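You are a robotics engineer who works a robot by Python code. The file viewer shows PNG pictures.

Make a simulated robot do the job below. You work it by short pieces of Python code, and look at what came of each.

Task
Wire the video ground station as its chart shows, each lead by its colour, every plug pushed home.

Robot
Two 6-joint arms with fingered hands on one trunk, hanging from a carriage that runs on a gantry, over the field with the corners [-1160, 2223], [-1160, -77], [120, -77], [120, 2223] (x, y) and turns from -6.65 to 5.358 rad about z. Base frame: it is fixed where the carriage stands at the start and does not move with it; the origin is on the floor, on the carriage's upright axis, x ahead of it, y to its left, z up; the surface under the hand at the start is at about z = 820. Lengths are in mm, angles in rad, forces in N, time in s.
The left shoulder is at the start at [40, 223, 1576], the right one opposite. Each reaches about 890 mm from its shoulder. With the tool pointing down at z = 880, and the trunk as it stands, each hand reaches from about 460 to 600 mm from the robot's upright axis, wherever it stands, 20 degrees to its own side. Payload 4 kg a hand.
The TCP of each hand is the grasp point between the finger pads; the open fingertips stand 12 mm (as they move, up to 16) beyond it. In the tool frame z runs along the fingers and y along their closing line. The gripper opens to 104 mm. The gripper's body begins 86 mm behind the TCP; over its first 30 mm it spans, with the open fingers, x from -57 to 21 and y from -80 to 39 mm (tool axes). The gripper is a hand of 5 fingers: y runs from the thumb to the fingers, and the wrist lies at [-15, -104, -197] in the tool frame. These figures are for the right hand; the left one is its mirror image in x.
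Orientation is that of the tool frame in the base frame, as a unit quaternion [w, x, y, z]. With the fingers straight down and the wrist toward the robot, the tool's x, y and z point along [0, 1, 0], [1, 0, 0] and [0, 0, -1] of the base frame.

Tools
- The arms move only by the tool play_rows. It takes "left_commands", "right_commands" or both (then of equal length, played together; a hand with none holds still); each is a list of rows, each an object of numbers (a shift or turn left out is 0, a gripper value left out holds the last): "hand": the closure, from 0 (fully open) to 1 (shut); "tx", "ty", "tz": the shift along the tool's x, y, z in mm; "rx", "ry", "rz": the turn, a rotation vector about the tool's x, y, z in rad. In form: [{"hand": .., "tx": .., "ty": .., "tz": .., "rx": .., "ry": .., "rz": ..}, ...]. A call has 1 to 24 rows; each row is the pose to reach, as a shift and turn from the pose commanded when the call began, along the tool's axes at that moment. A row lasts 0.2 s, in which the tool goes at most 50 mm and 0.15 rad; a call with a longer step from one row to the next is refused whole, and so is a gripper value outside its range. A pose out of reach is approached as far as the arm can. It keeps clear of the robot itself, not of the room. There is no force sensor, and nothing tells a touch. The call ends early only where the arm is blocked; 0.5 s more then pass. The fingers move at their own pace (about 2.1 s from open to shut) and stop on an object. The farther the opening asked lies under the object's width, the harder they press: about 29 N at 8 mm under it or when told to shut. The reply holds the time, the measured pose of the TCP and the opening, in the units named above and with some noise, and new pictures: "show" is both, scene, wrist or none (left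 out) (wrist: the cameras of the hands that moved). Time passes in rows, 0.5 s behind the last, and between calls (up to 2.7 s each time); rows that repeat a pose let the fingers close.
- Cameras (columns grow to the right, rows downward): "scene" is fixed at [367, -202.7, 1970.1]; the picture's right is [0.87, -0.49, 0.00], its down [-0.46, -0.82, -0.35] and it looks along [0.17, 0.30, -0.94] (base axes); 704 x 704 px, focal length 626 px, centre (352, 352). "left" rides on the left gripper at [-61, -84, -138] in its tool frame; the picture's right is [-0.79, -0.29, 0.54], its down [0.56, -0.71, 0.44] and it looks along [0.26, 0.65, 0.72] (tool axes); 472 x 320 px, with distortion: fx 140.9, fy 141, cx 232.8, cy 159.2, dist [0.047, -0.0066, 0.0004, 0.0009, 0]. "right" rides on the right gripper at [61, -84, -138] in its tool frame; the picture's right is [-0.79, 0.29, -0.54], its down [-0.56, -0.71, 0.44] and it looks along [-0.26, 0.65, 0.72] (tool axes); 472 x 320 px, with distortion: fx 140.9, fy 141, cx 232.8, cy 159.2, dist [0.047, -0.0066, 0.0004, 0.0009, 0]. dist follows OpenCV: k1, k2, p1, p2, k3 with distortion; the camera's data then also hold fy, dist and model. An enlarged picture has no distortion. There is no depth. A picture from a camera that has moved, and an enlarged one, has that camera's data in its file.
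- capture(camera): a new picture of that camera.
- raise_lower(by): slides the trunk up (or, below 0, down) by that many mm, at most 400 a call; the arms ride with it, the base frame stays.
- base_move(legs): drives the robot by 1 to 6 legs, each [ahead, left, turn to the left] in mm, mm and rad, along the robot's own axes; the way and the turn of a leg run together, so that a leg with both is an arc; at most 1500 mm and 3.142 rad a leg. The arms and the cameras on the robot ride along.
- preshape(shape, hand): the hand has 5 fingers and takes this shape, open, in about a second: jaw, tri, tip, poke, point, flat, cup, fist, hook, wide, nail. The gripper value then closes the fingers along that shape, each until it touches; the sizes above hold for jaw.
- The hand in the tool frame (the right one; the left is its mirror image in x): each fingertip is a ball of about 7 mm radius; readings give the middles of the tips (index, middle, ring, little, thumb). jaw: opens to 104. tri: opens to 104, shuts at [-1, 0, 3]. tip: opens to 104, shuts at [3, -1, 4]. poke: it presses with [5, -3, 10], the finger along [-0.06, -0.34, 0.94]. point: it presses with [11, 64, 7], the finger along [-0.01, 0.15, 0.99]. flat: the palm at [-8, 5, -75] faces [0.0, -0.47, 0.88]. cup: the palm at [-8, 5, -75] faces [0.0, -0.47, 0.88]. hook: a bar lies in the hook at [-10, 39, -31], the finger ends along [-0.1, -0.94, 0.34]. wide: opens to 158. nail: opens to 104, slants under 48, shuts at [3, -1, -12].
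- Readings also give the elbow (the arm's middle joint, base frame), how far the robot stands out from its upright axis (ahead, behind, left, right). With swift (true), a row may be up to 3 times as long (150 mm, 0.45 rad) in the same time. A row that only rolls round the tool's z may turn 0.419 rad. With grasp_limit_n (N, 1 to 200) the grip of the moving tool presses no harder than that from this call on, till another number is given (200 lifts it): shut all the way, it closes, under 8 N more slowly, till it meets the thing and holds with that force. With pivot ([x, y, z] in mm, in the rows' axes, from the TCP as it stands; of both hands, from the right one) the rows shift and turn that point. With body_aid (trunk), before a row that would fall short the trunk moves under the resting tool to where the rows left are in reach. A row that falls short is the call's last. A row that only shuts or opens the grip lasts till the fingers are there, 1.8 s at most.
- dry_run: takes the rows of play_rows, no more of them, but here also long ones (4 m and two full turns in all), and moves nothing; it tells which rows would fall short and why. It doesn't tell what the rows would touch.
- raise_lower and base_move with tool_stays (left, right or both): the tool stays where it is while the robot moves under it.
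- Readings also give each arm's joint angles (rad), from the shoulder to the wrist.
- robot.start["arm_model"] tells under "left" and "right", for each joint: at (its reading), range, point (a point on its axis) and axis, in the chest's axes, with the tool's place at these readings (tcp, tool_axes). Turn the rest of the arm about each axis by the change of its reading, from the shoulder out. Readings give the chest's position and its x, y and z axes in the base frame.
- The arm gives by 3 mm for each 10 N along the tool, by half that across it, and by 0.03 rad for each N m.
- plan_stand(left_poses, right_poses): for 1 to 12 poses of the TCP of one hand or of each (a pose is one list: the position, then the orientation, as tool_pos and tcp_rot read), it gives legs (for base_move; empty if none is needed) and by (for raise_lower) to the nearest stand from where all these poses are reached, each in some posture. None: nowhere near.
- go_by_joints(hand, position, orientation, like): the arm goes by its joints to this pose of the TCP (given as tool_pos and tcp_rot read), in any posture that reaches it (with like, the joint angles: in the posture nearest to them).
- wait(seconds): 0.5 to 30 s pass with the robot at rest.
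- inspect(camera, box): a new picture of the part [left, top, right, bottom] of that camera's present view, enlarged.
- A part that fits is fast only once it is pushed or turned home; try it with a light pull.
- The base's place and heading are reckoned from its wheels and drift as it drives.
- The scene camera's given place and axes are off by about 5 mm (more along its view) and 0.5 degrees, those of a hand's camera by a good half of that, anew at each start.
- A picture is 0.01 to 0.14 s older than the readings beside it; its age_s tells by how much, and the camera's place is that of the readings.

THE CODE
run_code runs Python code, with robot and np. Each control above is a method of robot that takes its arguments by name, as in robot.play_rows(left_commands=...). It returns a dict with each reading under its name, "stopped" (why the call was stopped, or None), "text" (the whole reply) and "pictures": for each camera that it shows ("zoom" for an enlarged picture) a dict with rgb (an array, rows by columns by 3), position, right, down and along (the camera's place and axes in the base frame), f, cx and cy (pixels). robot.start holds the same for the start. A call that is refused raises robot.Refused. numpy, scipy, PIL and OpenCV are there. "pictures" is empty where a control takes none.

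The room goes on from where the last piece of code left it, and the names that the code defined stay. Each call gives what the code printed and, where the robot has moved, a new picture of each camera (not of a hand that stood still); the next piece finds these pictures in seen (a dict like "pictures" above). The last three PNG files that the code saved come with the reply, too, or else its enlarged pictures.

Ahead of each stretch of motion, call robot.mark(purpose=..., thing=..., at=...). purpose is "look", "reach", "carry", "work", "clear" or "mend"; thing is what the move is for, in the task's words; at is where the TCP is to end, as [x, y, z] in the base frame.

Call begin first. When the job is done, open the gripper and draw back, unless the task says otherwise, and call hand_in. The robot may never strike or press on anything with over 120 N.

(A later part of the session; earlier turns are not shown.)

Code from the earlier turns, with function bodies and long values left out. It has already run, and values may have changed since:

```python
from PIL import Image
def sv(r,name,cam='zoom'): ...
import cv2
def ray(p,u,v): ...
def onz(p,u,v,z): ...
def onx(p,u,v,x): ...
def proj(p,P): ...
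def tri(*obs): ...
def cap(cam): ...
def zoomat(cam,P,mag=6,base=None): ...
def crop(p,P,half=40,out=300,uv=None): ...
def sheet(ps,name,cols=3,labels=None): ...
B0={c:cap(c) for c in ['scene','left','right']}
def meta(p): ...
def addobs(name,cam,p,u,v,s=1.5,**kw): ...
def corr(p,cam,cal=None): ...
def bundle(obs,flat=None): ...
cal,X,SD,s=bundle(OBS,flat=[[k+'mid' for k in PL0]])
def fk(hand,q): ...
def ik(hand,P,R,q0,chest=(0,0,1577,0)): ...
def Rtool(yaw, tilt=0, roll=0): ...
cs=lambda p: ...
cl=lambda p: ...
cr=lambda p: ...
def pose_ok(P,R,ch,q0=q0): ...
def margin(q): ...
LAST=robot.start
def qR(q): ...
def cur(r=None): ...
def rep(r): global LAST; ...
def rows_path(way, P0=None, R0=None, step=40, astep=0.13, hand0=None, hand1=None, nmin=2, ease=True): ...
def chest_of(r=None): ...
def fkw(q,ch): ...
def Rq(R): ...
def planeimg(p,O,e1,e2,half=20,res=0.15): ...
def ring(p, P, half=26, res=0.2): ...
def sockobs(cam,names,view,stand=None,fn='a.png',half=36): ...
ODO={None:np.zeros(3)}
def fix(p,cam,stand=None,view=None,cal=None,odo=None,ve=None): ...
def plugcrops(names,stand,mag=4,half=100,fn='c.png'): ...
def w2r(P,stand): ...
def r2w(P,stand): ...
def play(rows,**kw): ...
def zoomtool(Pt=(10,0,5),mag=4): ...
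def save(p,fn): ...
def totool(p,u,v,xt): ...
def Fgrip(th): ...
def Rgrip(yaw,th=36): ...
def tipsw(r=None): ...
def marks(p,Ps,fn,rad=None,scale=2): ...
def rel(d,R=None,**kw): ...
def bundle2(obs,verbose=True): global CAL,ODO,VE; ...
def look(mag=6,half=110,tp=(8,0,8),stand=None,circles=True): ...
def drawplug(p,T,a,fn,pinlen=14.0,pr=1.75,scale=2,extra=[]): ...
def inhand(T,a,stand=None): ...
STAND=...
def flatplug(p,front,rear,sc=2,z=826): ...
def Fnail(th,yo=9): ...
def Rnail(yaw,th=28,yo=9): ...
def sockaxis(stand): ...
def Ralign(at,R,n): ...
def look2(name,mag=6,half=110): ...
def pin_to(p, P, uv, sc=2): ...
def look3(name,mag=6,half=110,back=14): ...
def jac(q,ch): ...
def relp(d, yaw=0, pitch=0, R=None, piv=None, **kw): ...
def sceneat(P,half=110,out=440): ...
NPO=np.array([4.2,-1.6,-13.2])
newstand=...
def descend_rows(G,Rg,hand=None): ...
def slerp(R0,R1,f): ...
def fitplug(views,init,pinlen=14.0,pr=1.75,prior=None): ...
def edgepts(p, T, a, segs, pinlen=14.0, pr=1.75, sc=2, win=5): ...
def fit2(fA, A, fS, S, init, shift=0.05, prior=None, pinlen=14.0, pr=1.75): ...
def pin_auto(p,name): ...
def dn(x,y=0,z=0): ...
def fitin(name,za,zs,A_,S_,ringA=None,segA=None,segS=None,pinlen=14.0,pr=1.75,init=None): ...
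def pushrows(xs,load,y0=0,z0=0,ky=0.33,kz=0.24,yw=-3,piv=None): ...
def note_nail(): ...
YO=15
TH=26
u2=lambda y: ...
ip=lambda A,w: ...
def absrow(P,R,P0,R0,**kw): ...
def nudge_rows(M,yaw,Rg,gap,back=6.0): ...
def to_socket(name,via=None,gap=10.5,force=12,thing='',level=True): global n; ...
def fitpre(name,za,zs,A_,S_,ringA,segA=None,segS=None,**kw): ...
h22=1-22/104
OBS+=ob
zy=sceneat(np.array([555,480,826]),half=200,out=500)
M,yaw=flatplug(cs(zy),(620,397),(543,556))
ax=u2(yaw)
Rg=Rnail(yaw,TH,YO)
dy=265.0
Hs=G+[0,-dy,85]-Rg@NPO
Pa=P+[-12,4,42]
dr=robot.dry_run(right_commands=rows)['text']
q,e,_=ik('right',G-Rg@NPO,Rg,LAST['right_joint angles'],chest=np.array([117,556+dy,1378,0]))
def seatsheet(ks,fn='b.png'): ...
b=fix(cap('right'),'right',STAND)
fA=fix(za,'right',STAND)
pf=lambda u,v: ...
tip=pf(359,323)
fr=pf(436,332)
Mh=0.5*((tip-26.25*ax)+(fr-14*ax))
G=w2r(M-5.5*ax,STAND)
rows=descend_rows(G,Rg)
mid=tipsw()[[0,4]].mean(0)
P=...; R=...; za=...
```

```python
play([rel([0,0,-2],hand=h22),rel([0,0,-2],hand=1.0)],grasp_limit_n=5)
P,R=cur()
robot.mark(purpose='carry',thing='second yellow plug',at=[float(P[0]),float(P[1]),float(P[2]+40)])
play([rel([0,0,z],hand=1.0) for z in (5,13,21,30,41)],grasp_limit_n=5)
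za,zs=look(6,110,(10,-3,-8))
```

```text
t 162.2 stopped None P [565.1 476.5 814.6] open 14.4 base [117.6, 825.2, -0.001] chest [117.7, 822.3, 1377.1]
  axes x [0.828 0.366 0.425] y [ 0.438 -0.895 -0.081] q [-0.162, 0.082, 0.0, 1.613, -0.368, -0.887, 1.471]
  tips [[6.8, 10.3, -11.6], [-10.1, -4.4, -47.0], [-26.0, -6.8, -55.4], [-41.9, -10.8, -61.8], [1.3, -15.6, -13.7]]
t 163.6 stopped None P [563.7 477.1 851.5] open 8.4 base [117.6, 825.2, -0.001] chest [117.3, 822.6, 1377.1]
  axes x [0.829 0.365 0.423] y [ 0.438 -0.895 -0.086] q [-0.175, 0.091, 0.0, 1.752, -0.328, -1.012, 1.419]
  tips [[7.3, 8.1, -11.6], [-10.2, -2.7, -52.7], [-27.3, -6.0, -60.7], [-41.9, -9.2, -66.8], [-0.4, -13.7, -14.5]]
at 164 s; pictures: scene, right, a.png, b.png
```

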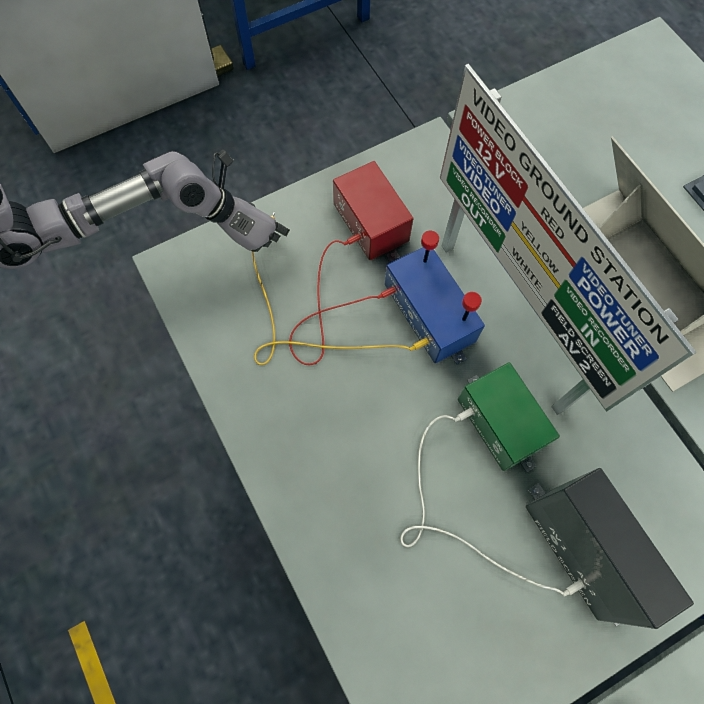

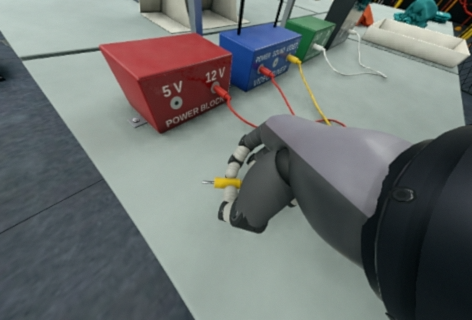

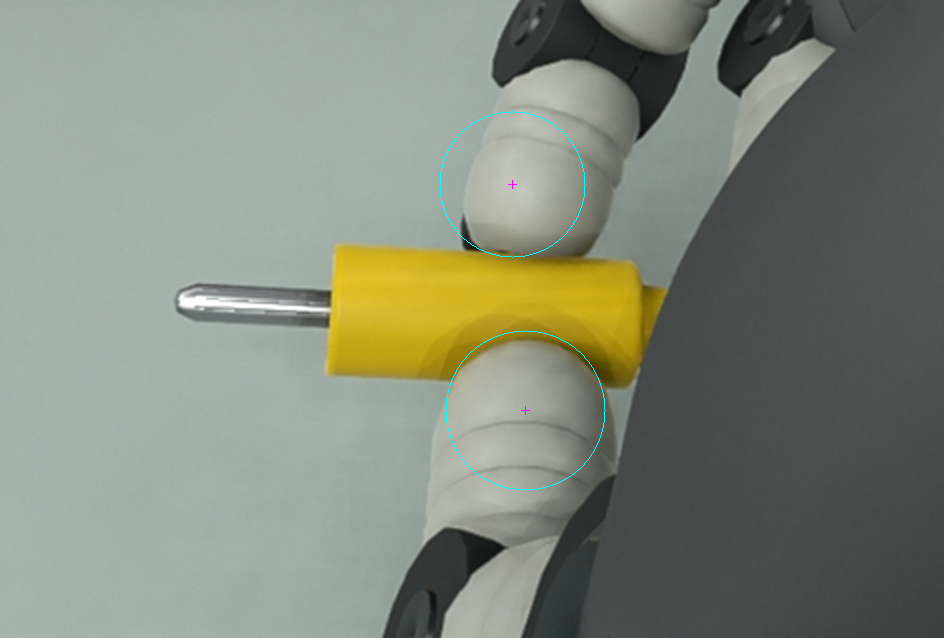

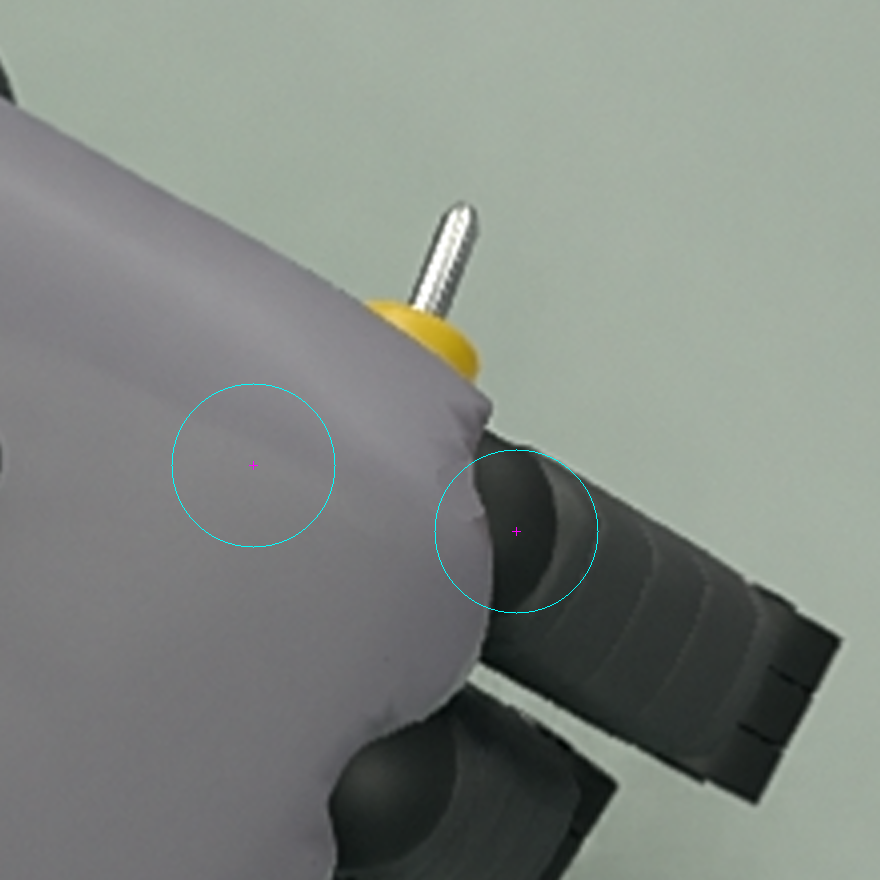

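```python
fA=fix(za,'right',STAND);fS=cs(zs)
A_={'tip':[(194,302)],'rim':[(330,309)],'edge':[(338,244),(460,250),(625,260),(331,374),(445,380)]}
S_={'tip':[(459,222)],'rim':[(428,311)]}
T,a=fit2(fA,A_,fS,S_,[585,495,866,np.radians(40),0],shift=0.3)
Tt,at=inhand(T,a)
P,R=cur();n=sockaxis(STAND);Ri=Ralign(at,R,n)
Pc=np.array([525,362,955.])
way=[(P+[-4,-22,52],slerp(R,Ri,0.35)),(Pc,Ri)]
q=LAST['right_joint angles']
for Pp,Rr in way:
    q,e,_=ik('right',Pp,Rr,q,chest=chest_of());print(q.round(2),round(e,1))
rows=rows_path(way,step=26,astep=0.12,hand1=1.0)
dr=robot.dry_run(right_commands=rows)['text'];print(len(rows),dr)
```

```text
fit rms 0.13 tip [582.2 497.2 864.5] yaw,pitch [45.1  3.1] scene shift [ 0.9 -0.3] sd [0.2 0.2 0.5 0.6 1.1]
index behind tip 28.6 offset (world axes) [ 9.4 -9.5  1.4]
thumb behind tip 29.2 offset (world axes) [-7.1  6.9  2.6]
tool [ 27.2 -13.8  -0.4] [ 0.866 -0.329  0.378]
[-0.12  0.07  0.    1.86 -0.45 -1.3   1.6 ] 0.0
[-0.04  0.27  0.    1.9  -0.41 -1.74  1.98] 0.0
9 every row is in reach
right fingertips at the last pose, as now bent (base frame): [[523.0, 352.0, 967.0], [497.0, 370.0, 999.0], [480.0, 379.0, 1000.0], [466.0, 387.0, 1001.0], [524.0, 375.0, 968.0]]
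at 164 s; pictures: scene
```

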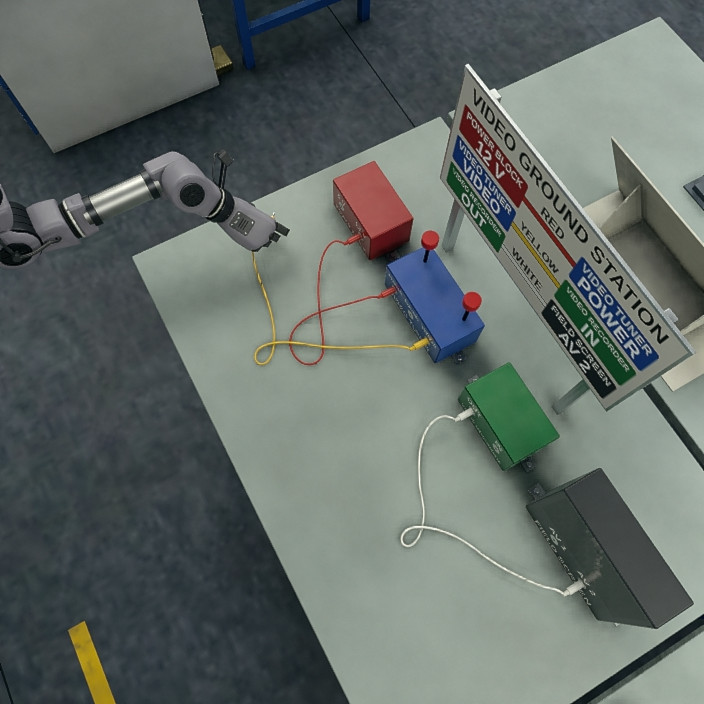

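```python
robot.mark(purpose='carry',thing='second yellow plug to IN',at=[668.0,-139.0,856.0])
play(rows,grasp_limit_n=12)
rep(robot.base_move(legs=[[0,-500,0]]))
newstand('A7');ODO['A7'][:2]=[0,-2]
ob=sockobs('right',['IN','AV1'],'v_A7',STAND)
zw=zoomat('scene',np.array([540,150,826]),2.2,cs(B0['scene']));marks(cs(zw),[],'b.png',scale=1.3)
```

```text
t 165.8 stopped None P [523.6 361.6 953.8] open 5.1 base [117.6, 825.2, -0.001] chest [117.3, 822.7, 1377.1]
  axes x [ 0.866 -0.333  0.374] y [-0.331 -0.941 -0.073] q [-0.04, 0.272, 0.0, 1.895, -0.4, -1.74, 1.986]
  tips [[7.2, 6.7, -11.7], [-9.9, -2.0, -57.8], [-26.7, -4.3, -65.7], [-43.8, -6.8, -69.7], [-0.4, -13.4, -12.7]]
t 168.9 stopped None P [ 524.3 -138.2  954.1] open 5.1 base [118.2, 324.1, 0.002] chest [115.8, 321.7, 1377.8]
  axes x [ 0.866 -0.333  0.374] y [-0.331 -0.941 -0.073] q [-0.04, 0.272, 0.0, 1.895, -0.401, -1.74, 1.986]
  tips [[7.2, 6.7, -11.7], [-9.9, -2.0, -57.8], [-26.7, -4.3, -65.7], [-43.8, -6.8, -69.7], [-0.4, -13.4, -12.7]]
IN [0.  1.5 3.7] [9.96, 9.97]
AV1 [0.  4.5 3.5] [9.97, 9.91]
at 169 s; pictures: scene, right, left, a.png, b.png
```

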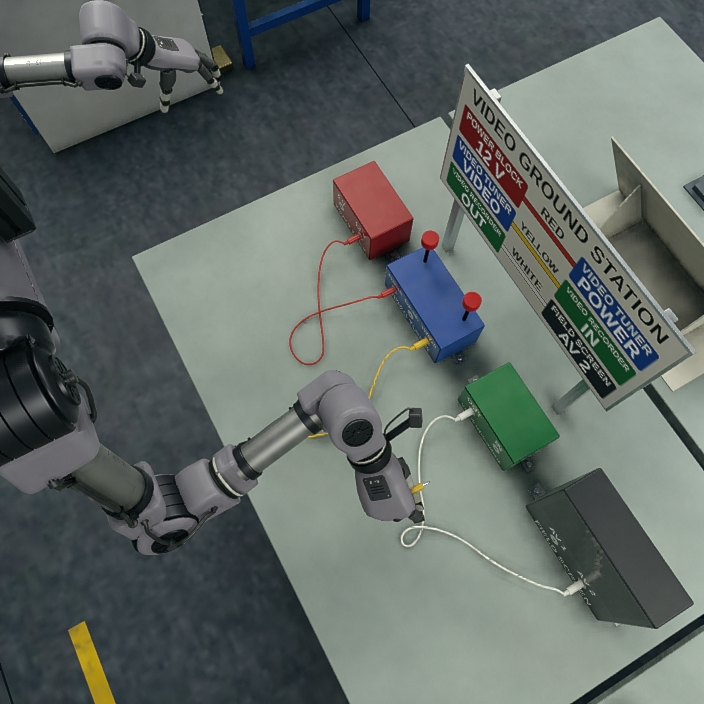

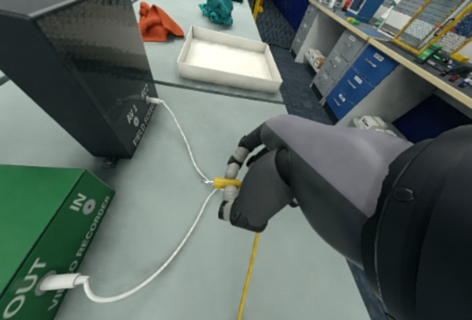

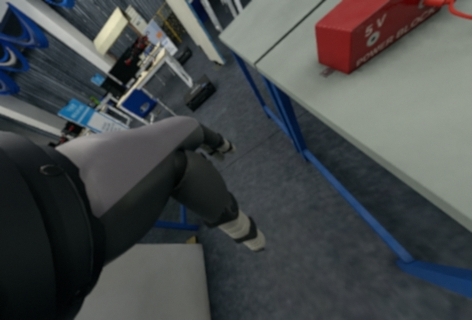

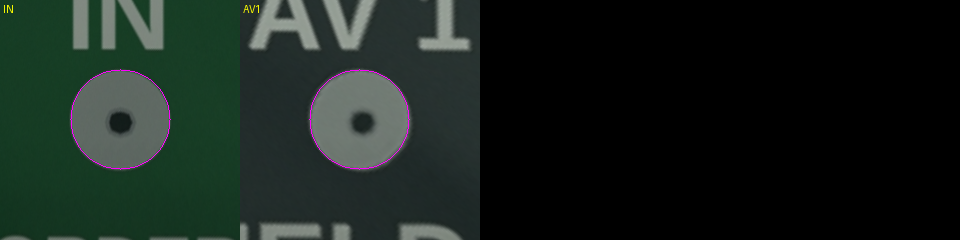

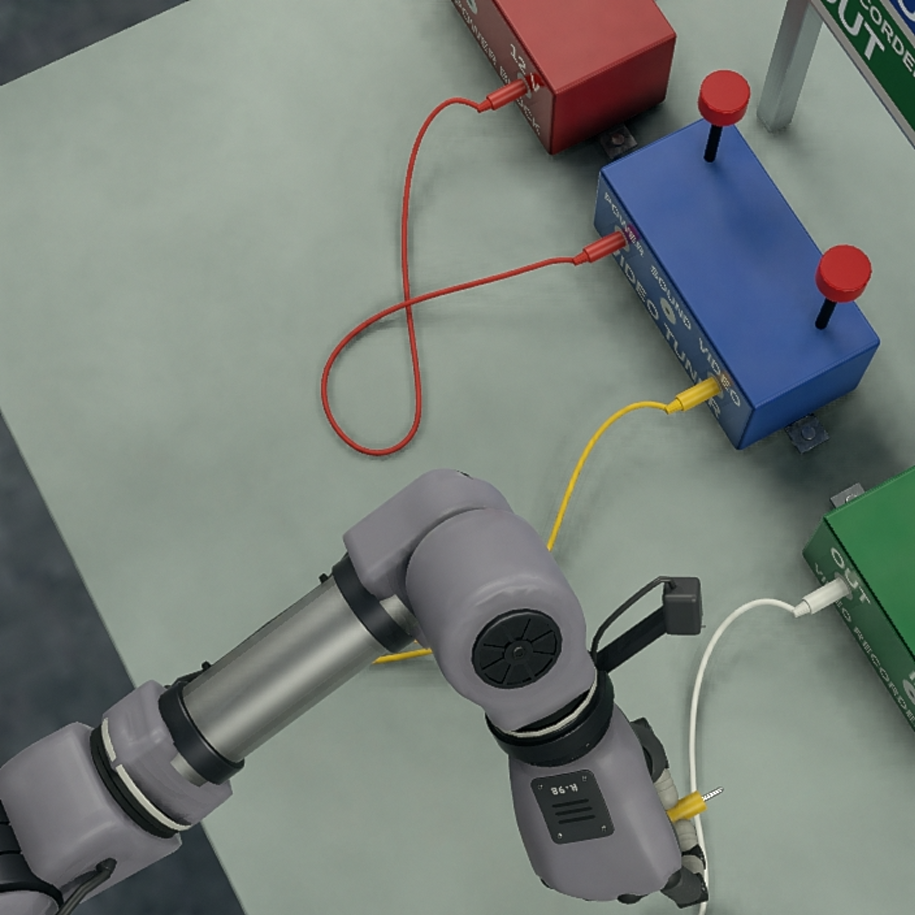

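```python
OBS+=ob;bundle2(OBS)
r=to_socket('IN',via=[([595,-138,905],0.6)],gap=11,force=14,thing='second yellow plug to IN')
za,zs=look2('IN')
```

```text
rms 0.39 bad [] tool [-0.3  0.2  0.7  0.3  1.1  0.2 -0.9 -0.4]
CAL {'scene': array([  1.8,   1.2, -13.7,  -2.4,   3.5,  -5.5]), 'left': array([-3.3,  2.8, -1.6, -1.8, -0.3, -0. ]), 'right': array([ 3.6,  3.8,  0.2, -1.3, -0. ,  5.5])} sd right [0.4 0.5 0.6 1.1 2.1 2.4]
ODO {'A1': array([-0.8, -1.8, -0.2]), 'A2': array([ 1.8, -0.3, -1.6]), 'A3': array([ 0.5, -1.5,  1.6]), 'A5': array([-2.3, -3.9,  2.2]), 'A7': array([-2.5, -2.1, -0.2]), 'B1': array([-1.7, -2.3, -1.1]), 'C1': array([-0.2,  0.8, -6.9])}
10 every row is in reach
right fingertips at the last pose, as now bent (base frame): [[672.0, -148.0, 867.0], [643.0, -131.0, 903.0], [626.0, -123.0, 904.0], [612.0, -115.0, 902.0], [672.0, -127.0, 866.0]]
t 171.4 stopped None P [ 672.4 -139.8  853.5] open 6.1 base [118.2, 323.7, 0.002] chest [115.8, 321.5, 1377.8]
  axes x [ 0.866 -0.332  0.374] y [-0.329 -0.942 -0.072] q [0.401, 0.143, 0.0, 1.009, -0.546, -1.302, 2.124]
  tips [[7.2, 6.7, -11.7], [-9.0, -1.6, -59.3], [-26.5, -4.0, -66.4], [-42.0, -7.2, -71.0], [1.1, -12.6, -12.5]]
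expect tip [402. 317.] socket [280. 302.]
expect tip [507. 402.] socket [632. 342.]
at 171 s; pictures: scene, right, a.png, b.png
```

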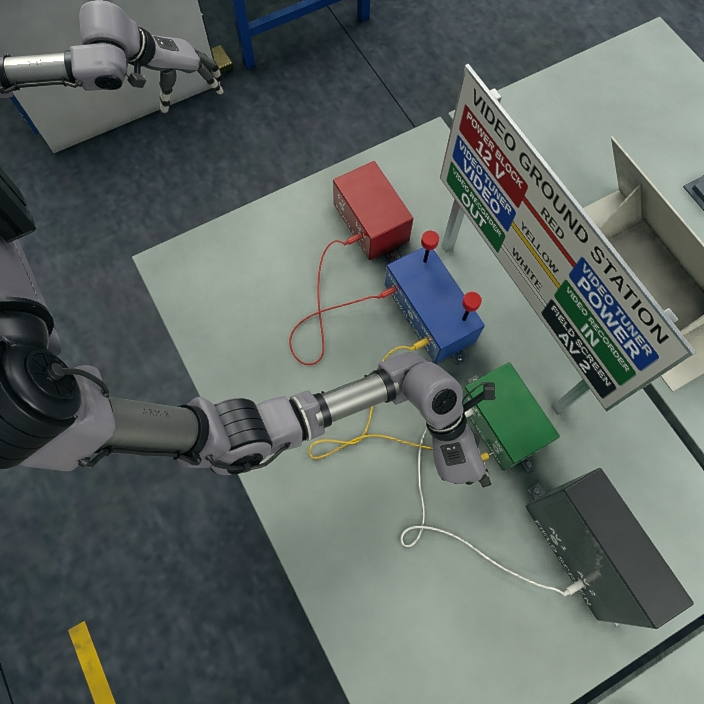

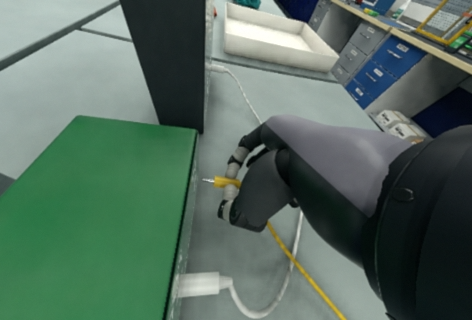

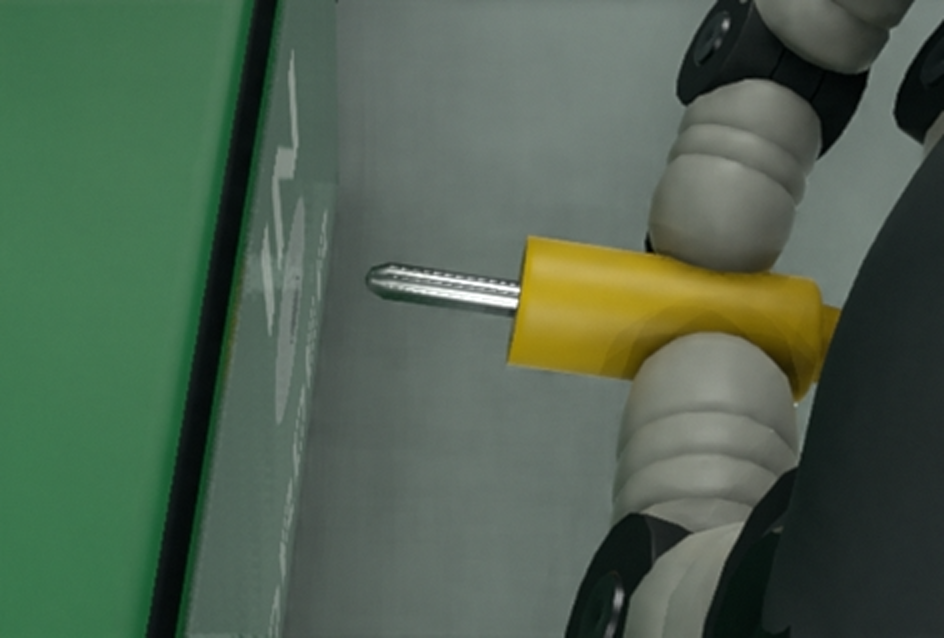

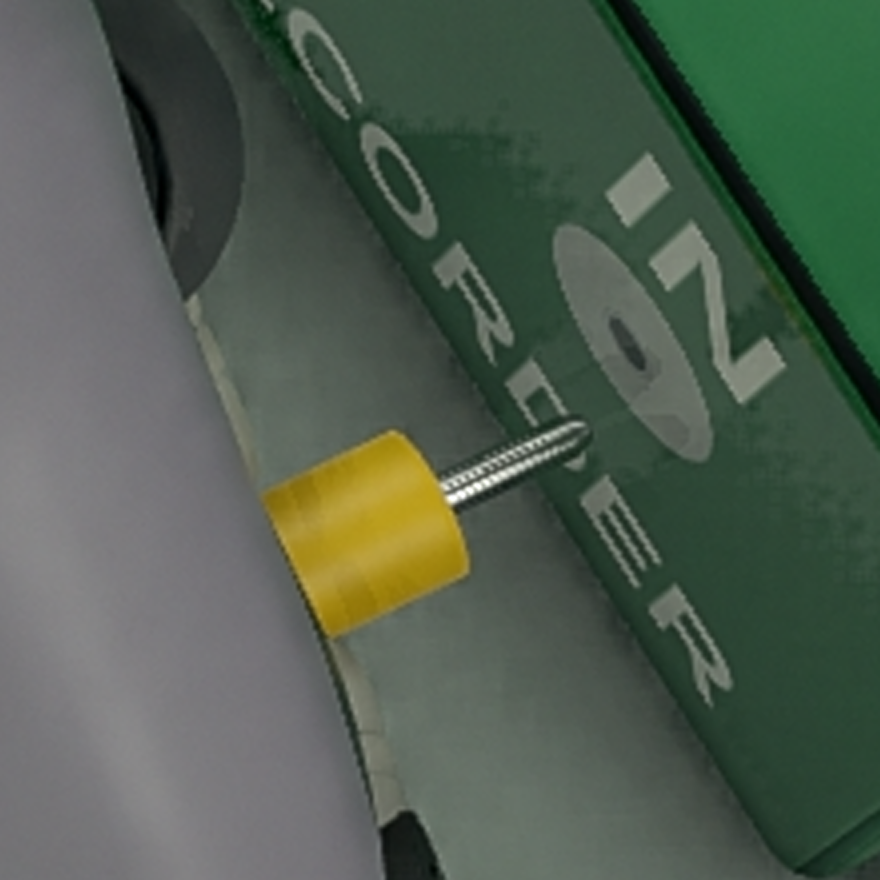

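```python
A_={'tip':[(385,281)],'rim':[(514,300)],'edge':[(531,237),(640,252),(800,278),(512,364),(625,378)]}
S_={'tip':[(571,437)],'rim':[(447,496)],'edge':[(388,431),(272,490),(460,578),(340,634)]}
T,a,h=fitpre('IN',za,zs,A_,S_,(290,311),segA=[(-1,1,4),(-1,6,10),(1,1,4),(1,6,10)],segS=[(-1,1,4),(-1,6,10),(1,1,4),(1,6,10)])
```

```text
view shift [ 0.95 -0.61  0.37]
ring at [632.  341.7] [10.04 10.26]
view shift [-0.05 -0.04 -0.02]
fit rms 0.11 tip [ 700.5 -142.5  864.7] yaw,pitch [-4.6  2. ] scene shift [-0.  0.] sd [0.1 0.1 0.3 0.3 0.7]
fit rms 0.14 tip [ 700.6 -142.7  864.5] yaw,pitch [-4.7  1.3] scene shift [0.1 0.2] sd [0.1 0.1 0.3 0.3 0.8]
tip - socket [-7.95 -3.87 -0.46]
index behind tip 30.4 offset (world axes) [-0.9 -9.8  2.8]
thumb behind tip 31.3 offset (world axes) [ 0.8 10.4  2.6]
tool [ 31.  -10.3   1.5] [ 0.899 -0.253  0.359]
at 171 s; pictures: a.png, b.png
```

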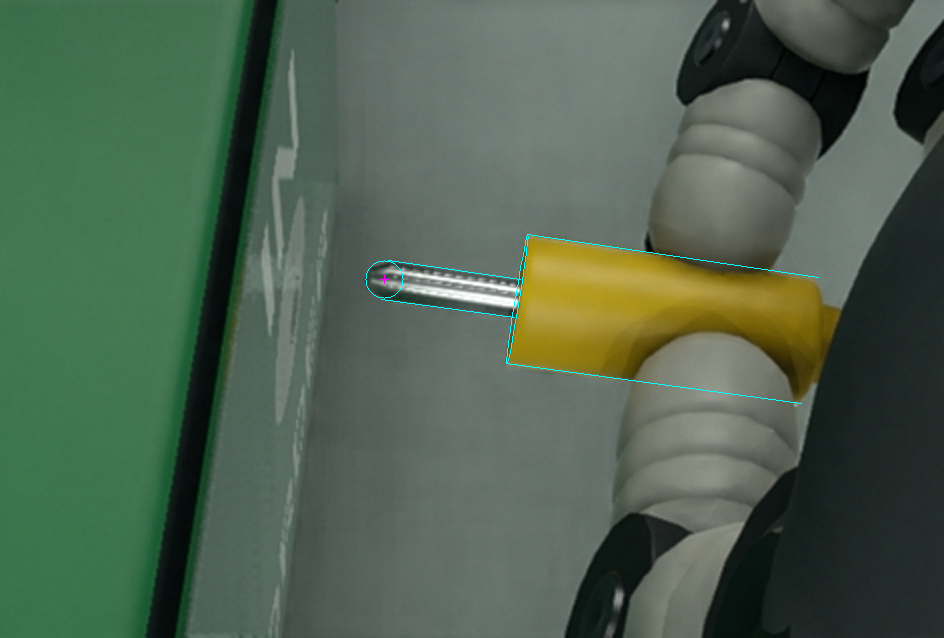

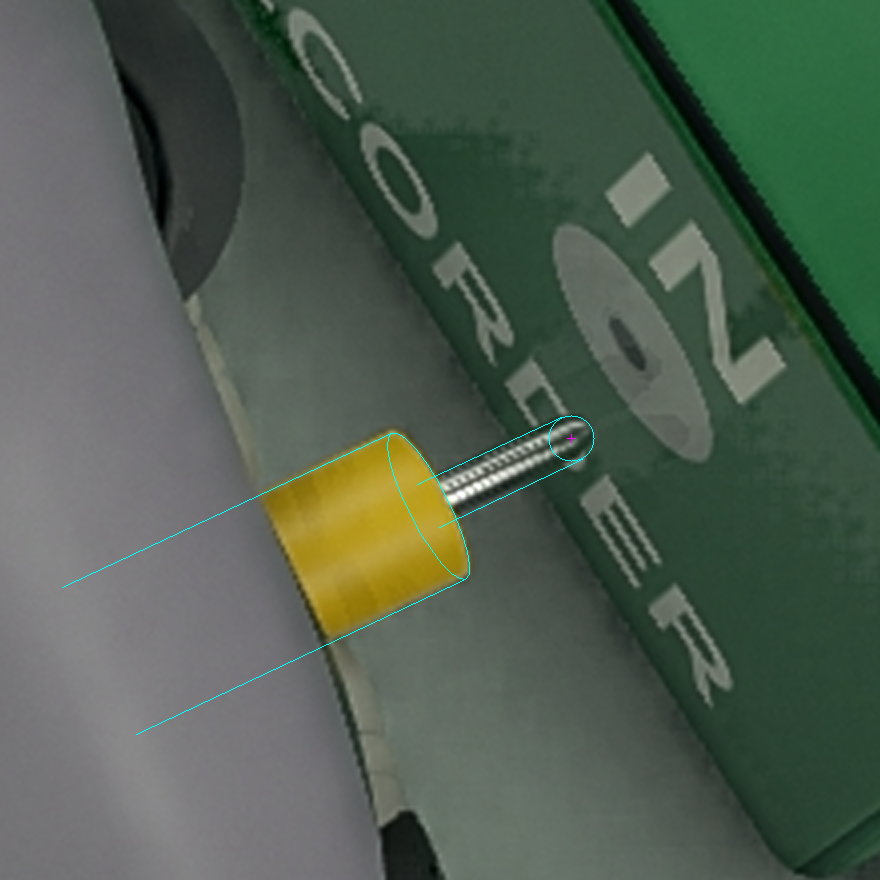

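```python
Tt,at=h;P,R=cur()
robot.mark(purpose='work',thing='second yellow plug into IN',at=[float(P[0]+20),float(P[1]+1.5),float(P[2]+1)])
rows=[relp(dn(x,y,z),yw,pt,piv=Tt,hand=1.0) for x,y,z,yw,pt in[(0.7,2.0,0.2,2.3,-0.6),(2,3.6,0.4,4.0,-1.1),(4.2,3.8,0.4,4.3,-1.2),(7,3.8,0.4,4.3,-1.2),(10,3.8,0.4,4.3,-1.2)]]
play(rows,grasp_limit_n=16)
za,zs=look3('IN')
```

```text
t 172.8 stopped None P [ 681.8 -137.5  853.4] open 6.2 base [118.1, 323.7, 0.002] chest [115.5, 321.5, 1377.8]
  axes x [ 0.894 -0.268  0.36 ] y [-0.262 -0.963 -0.066] q [0.419, 0.145, 0.0, 0.988, -0.539, -1.267, 2.051]
  tips [[7.2, 6.7, -11.7], [-9.0, -1.6, -59.3], [-26.5, -4.0, -66.4], [-42.0, -7.2, -71.0], [1.1, -12.6, -12.5]]
socket [317. 297.] 10mm out [425. 312.]
socket [597. 350.] 10mm out [485. 415.]
at 173 s; pictures: scene, right, a.png, b.png
```

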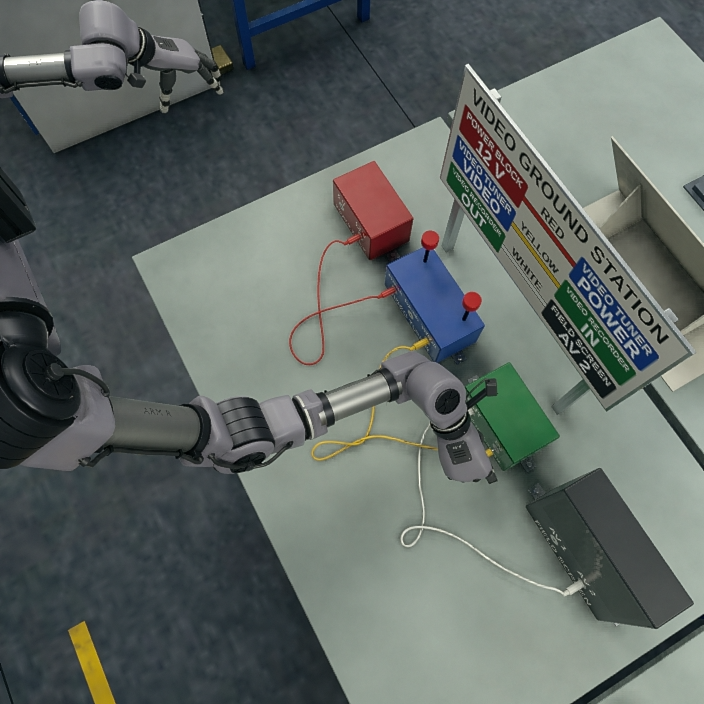

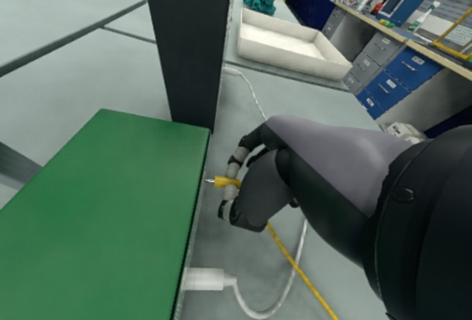

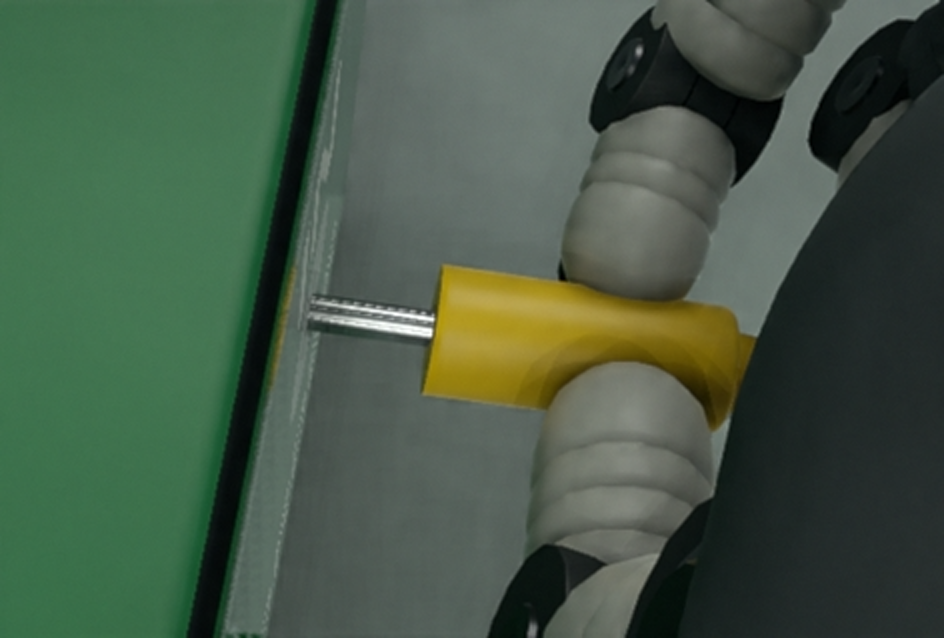

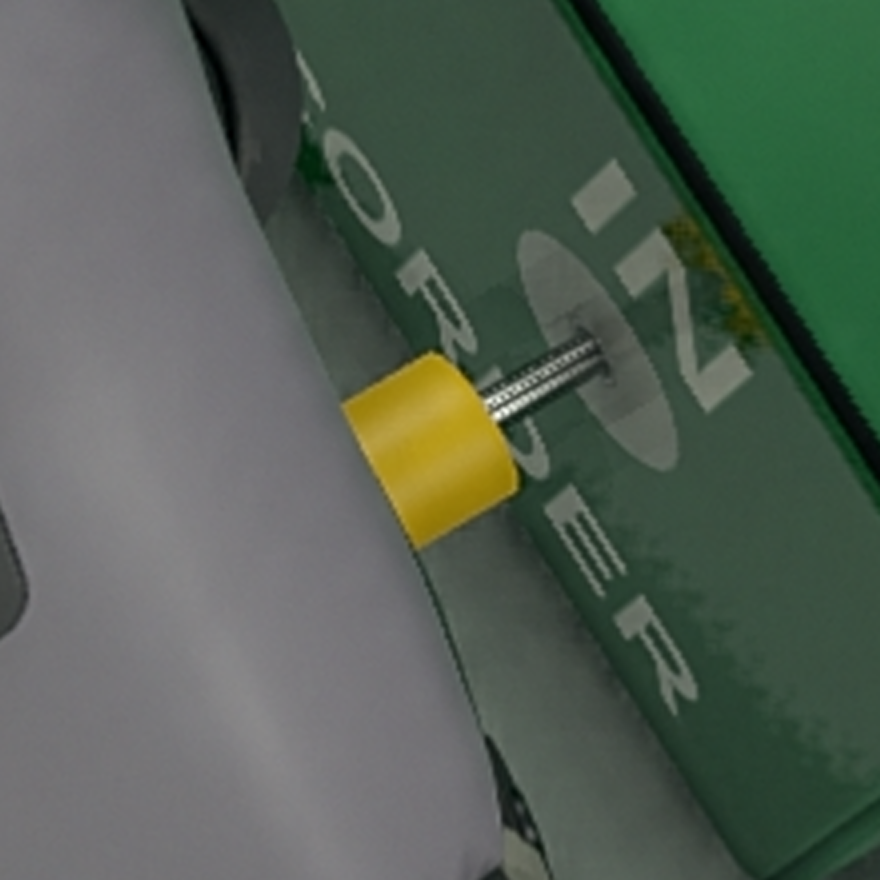

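```python
A_={'rim':[(430,329)],'edge':[(446,265),(555,280),(715,306),(426,394),(540,408)]}
S_={'rim':[(490,411)],'edge':[(425,354),(348,400),(508,496),(425,544)]}
T,a,h=fitin('IN',za,zs,A_,S_,ringA=(308,311),segA=[(-1,1,4),(-1,6,10),(1,1,4),(1,6,10)],segS=[(-1,1,3),(-1,4.5,7),(1,1,3),(1,4.5,7)])
```

```text
view shift [-0.65 -1.22  0.57]
fit rms 0.08 tip [ 709.4 -139.   864.8] yaw,pitch [-0.8  0.2] scene shift [-0.  0.] sd [0.1 0.2 0.4 0.6 1.1]
fit rms 0.11 tip [ 709.3 -138.7  864.5] yaw,pitch [ 0.3 -0.8] scene shift [-0. -0.] sd [0.1 0.2 0.4 0.5 1.1]
tip - socket [ 0.85  0.14 -0.42] front - socket [-11.4    0.08  -0.26] rear grip - socket [-30.4   -0.02  -0.01]
index behind tip 29.8 offset (world axes) [ 0.1 -8.8  1.5]
thumb behind tip 30.4 offset (world axes) [-0.  11.4  1.4]
tool [30.7 -9.6  0.6] [ 0.888 -0.266  0.376]
at 173 s; pictures: a.png, b.png
```

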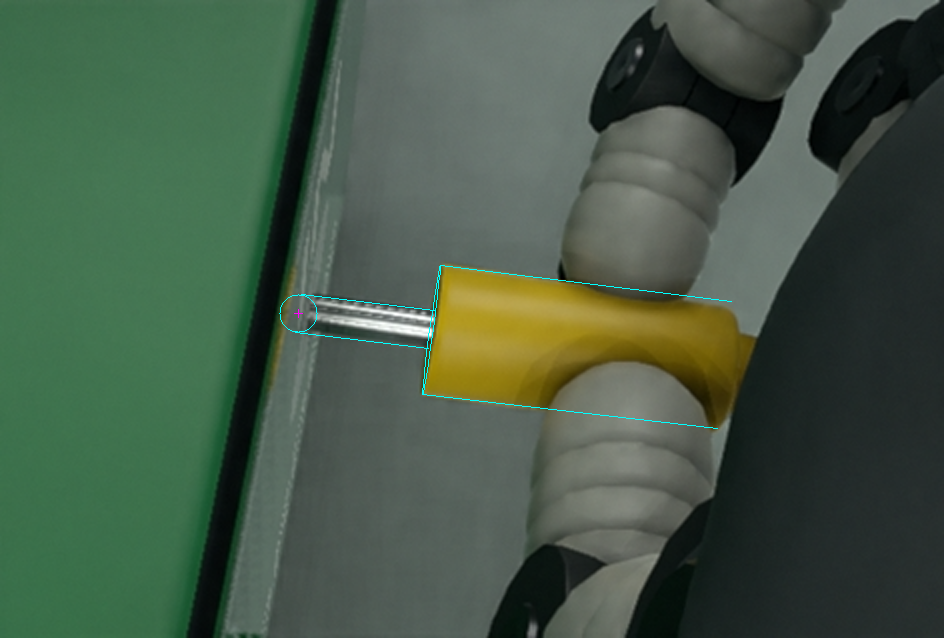

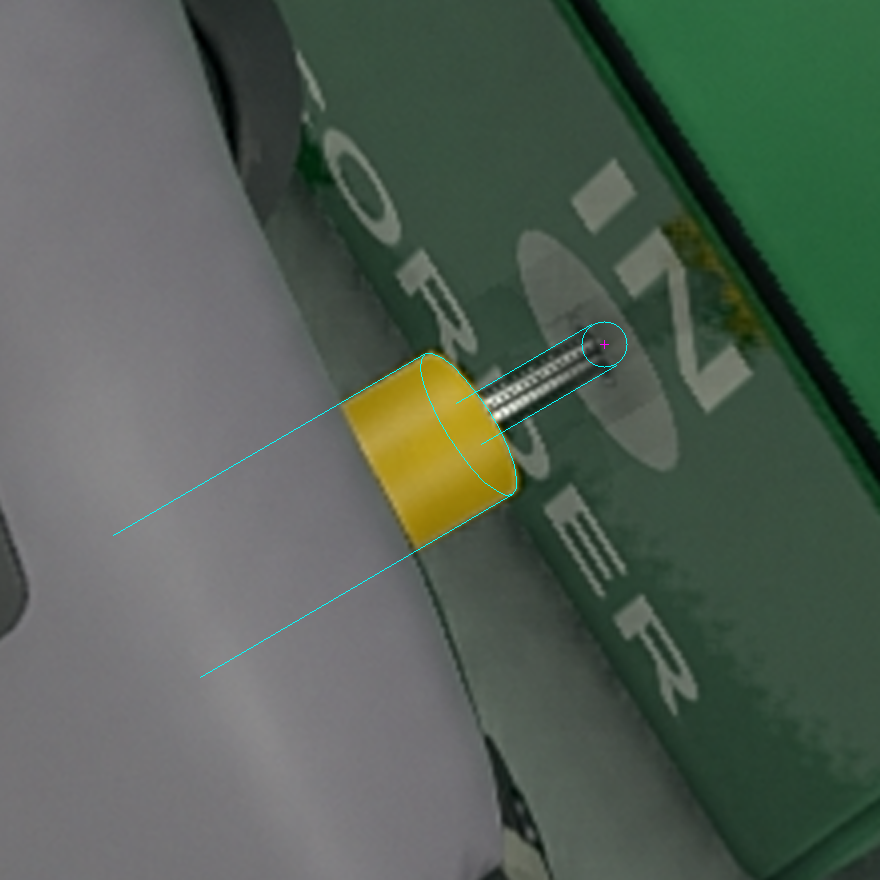

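```python
Tt,at=h;P,R=cur();PMg=Tt-30*at+R.T@np.array([0,0,1.5])
robot.mark(purpose='work',thing='push second yellow plug home in IN',at=[float(P[0]+14),float(P[1]),float(P[2])])
rows=[]
for x in (1,3,5,7,9,11,13,15,17,19,20.5,21.5):
    c=min(x,4.2);f=c/4.2;g=float(np.clip((x-5)/13,0,1))
    rows.append(relp(dn(x,0.45*c+2.4*g,0.28*c+0.4*f+1.3*g),-1.5*f,0,piv=PMg,hand=1.0))
play(rows,grasp_limit_n=26)
za,zs=look3('IN')
```

```text
t 175.4 stopped None P [ 695.9 -139.   854.7] open 3.1 base [118.1, 323.7, 0.002] chest [114.6, 322.7, 1376.8]
  axes x [ 0.891 -0.291  0.349] y [-0.288 -0.956 -0.061] q [0.497, 0.133, 0.0, 0.871, -0.565, -1.255, 2.089]
  tips [[7.2, 6.7, -11.7], [-9.0, -1.6, -59.3], [-26.5, -4.0, -66.4], [-42.0, -7.2, -71.0], [-3.0, -10.7, -13.8]]
socket [321. 301.] 10mm out [427. 313.]
socket [597. 350.] 10mm out [485. 415.]
at 175 s; pictures: scene, right, a.png, b.png
```

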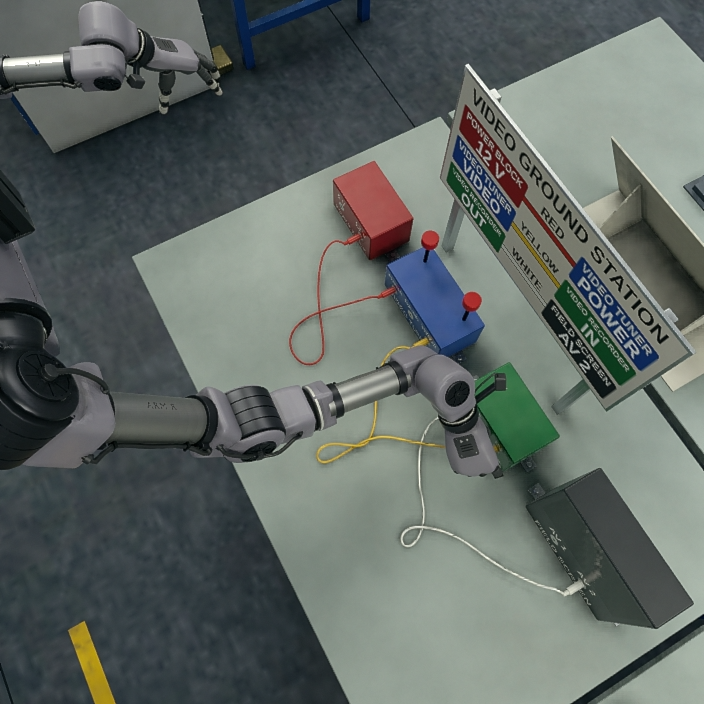

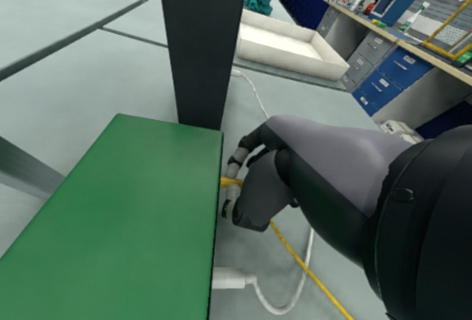

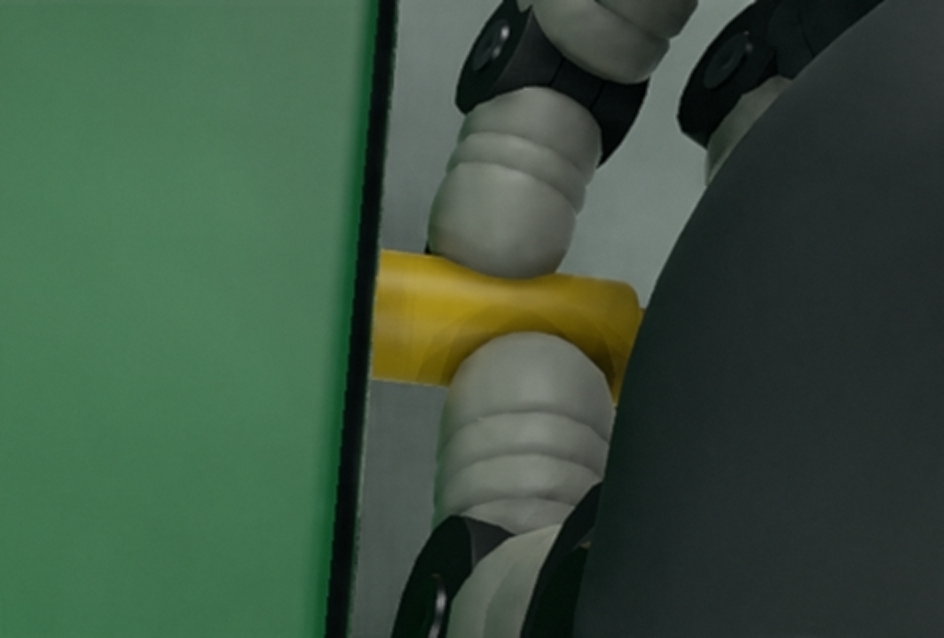

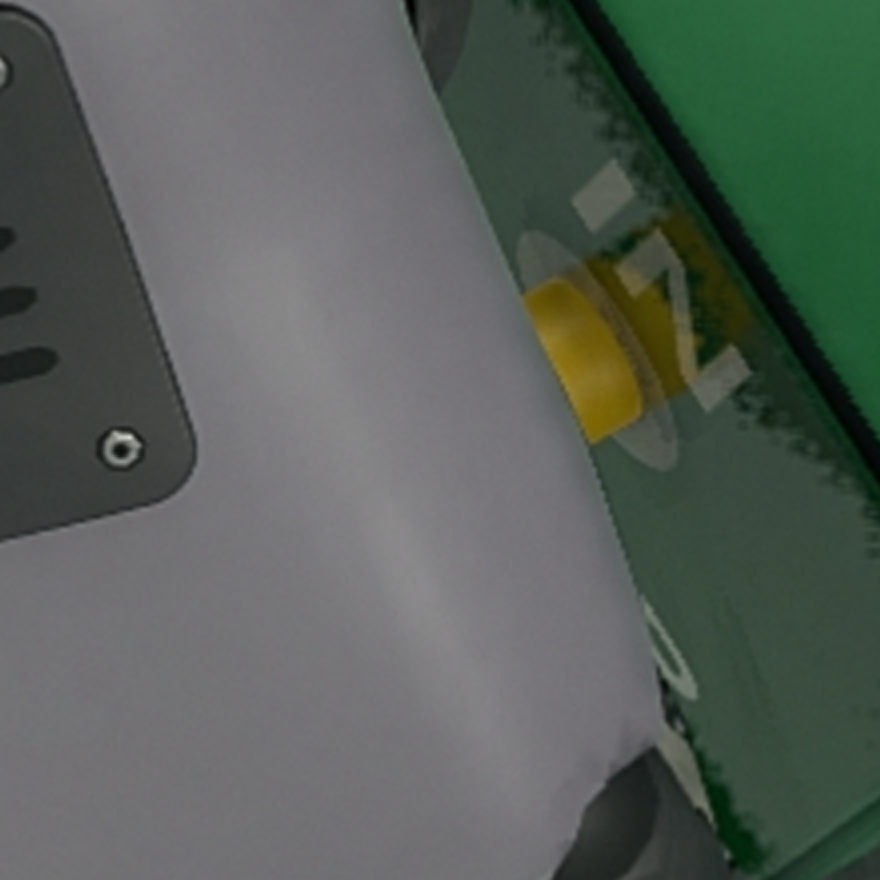

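```python
P,R=cur()
robot.mark(purpose='work',thing='light pull on second yellow plug',at=[float(P[0]-4),float(P[1]),float(P[2])])
rows=[relp(dn(x,y,z),0,0,piv=PMg,hand=1.0) for x,y,z in[(-4,-1.7,-1.1),(-8,-3.3,-2.1),(-11.5,-4.2,-2.6),(-14,-4.6,-2.8)]]
play(rows,grasp_limit_n=26)
za,zs=look3('IN')
```

```text
t 176.7 stopped None P [ 693.8 -136.9  854.1] open 3.6 base [118.2, 323.7, 0.002] chest [116.9, 323.0, 1378.2]
  axes x [ 0.889 -0.286  0.358] y [-0.282 -0.957 -0.066] q [0.466, 0.14, 0.0, 0.916, -0.553, -1.257, 2.08]
  tips [[6.2, 7.5, -12.4], [-10.8, -1.9, -60.1], [-26.7, -3.0, -67.4], [-42.0, -7.2, -71.0], [1.1, -11.9, -13.6]]
socket [322. 307.] 10mm out [430. 319.]
socket [597. 350.] 10mm out [485. 415.]
at 177 s; pictures: scene, left, a.png, b.png
```

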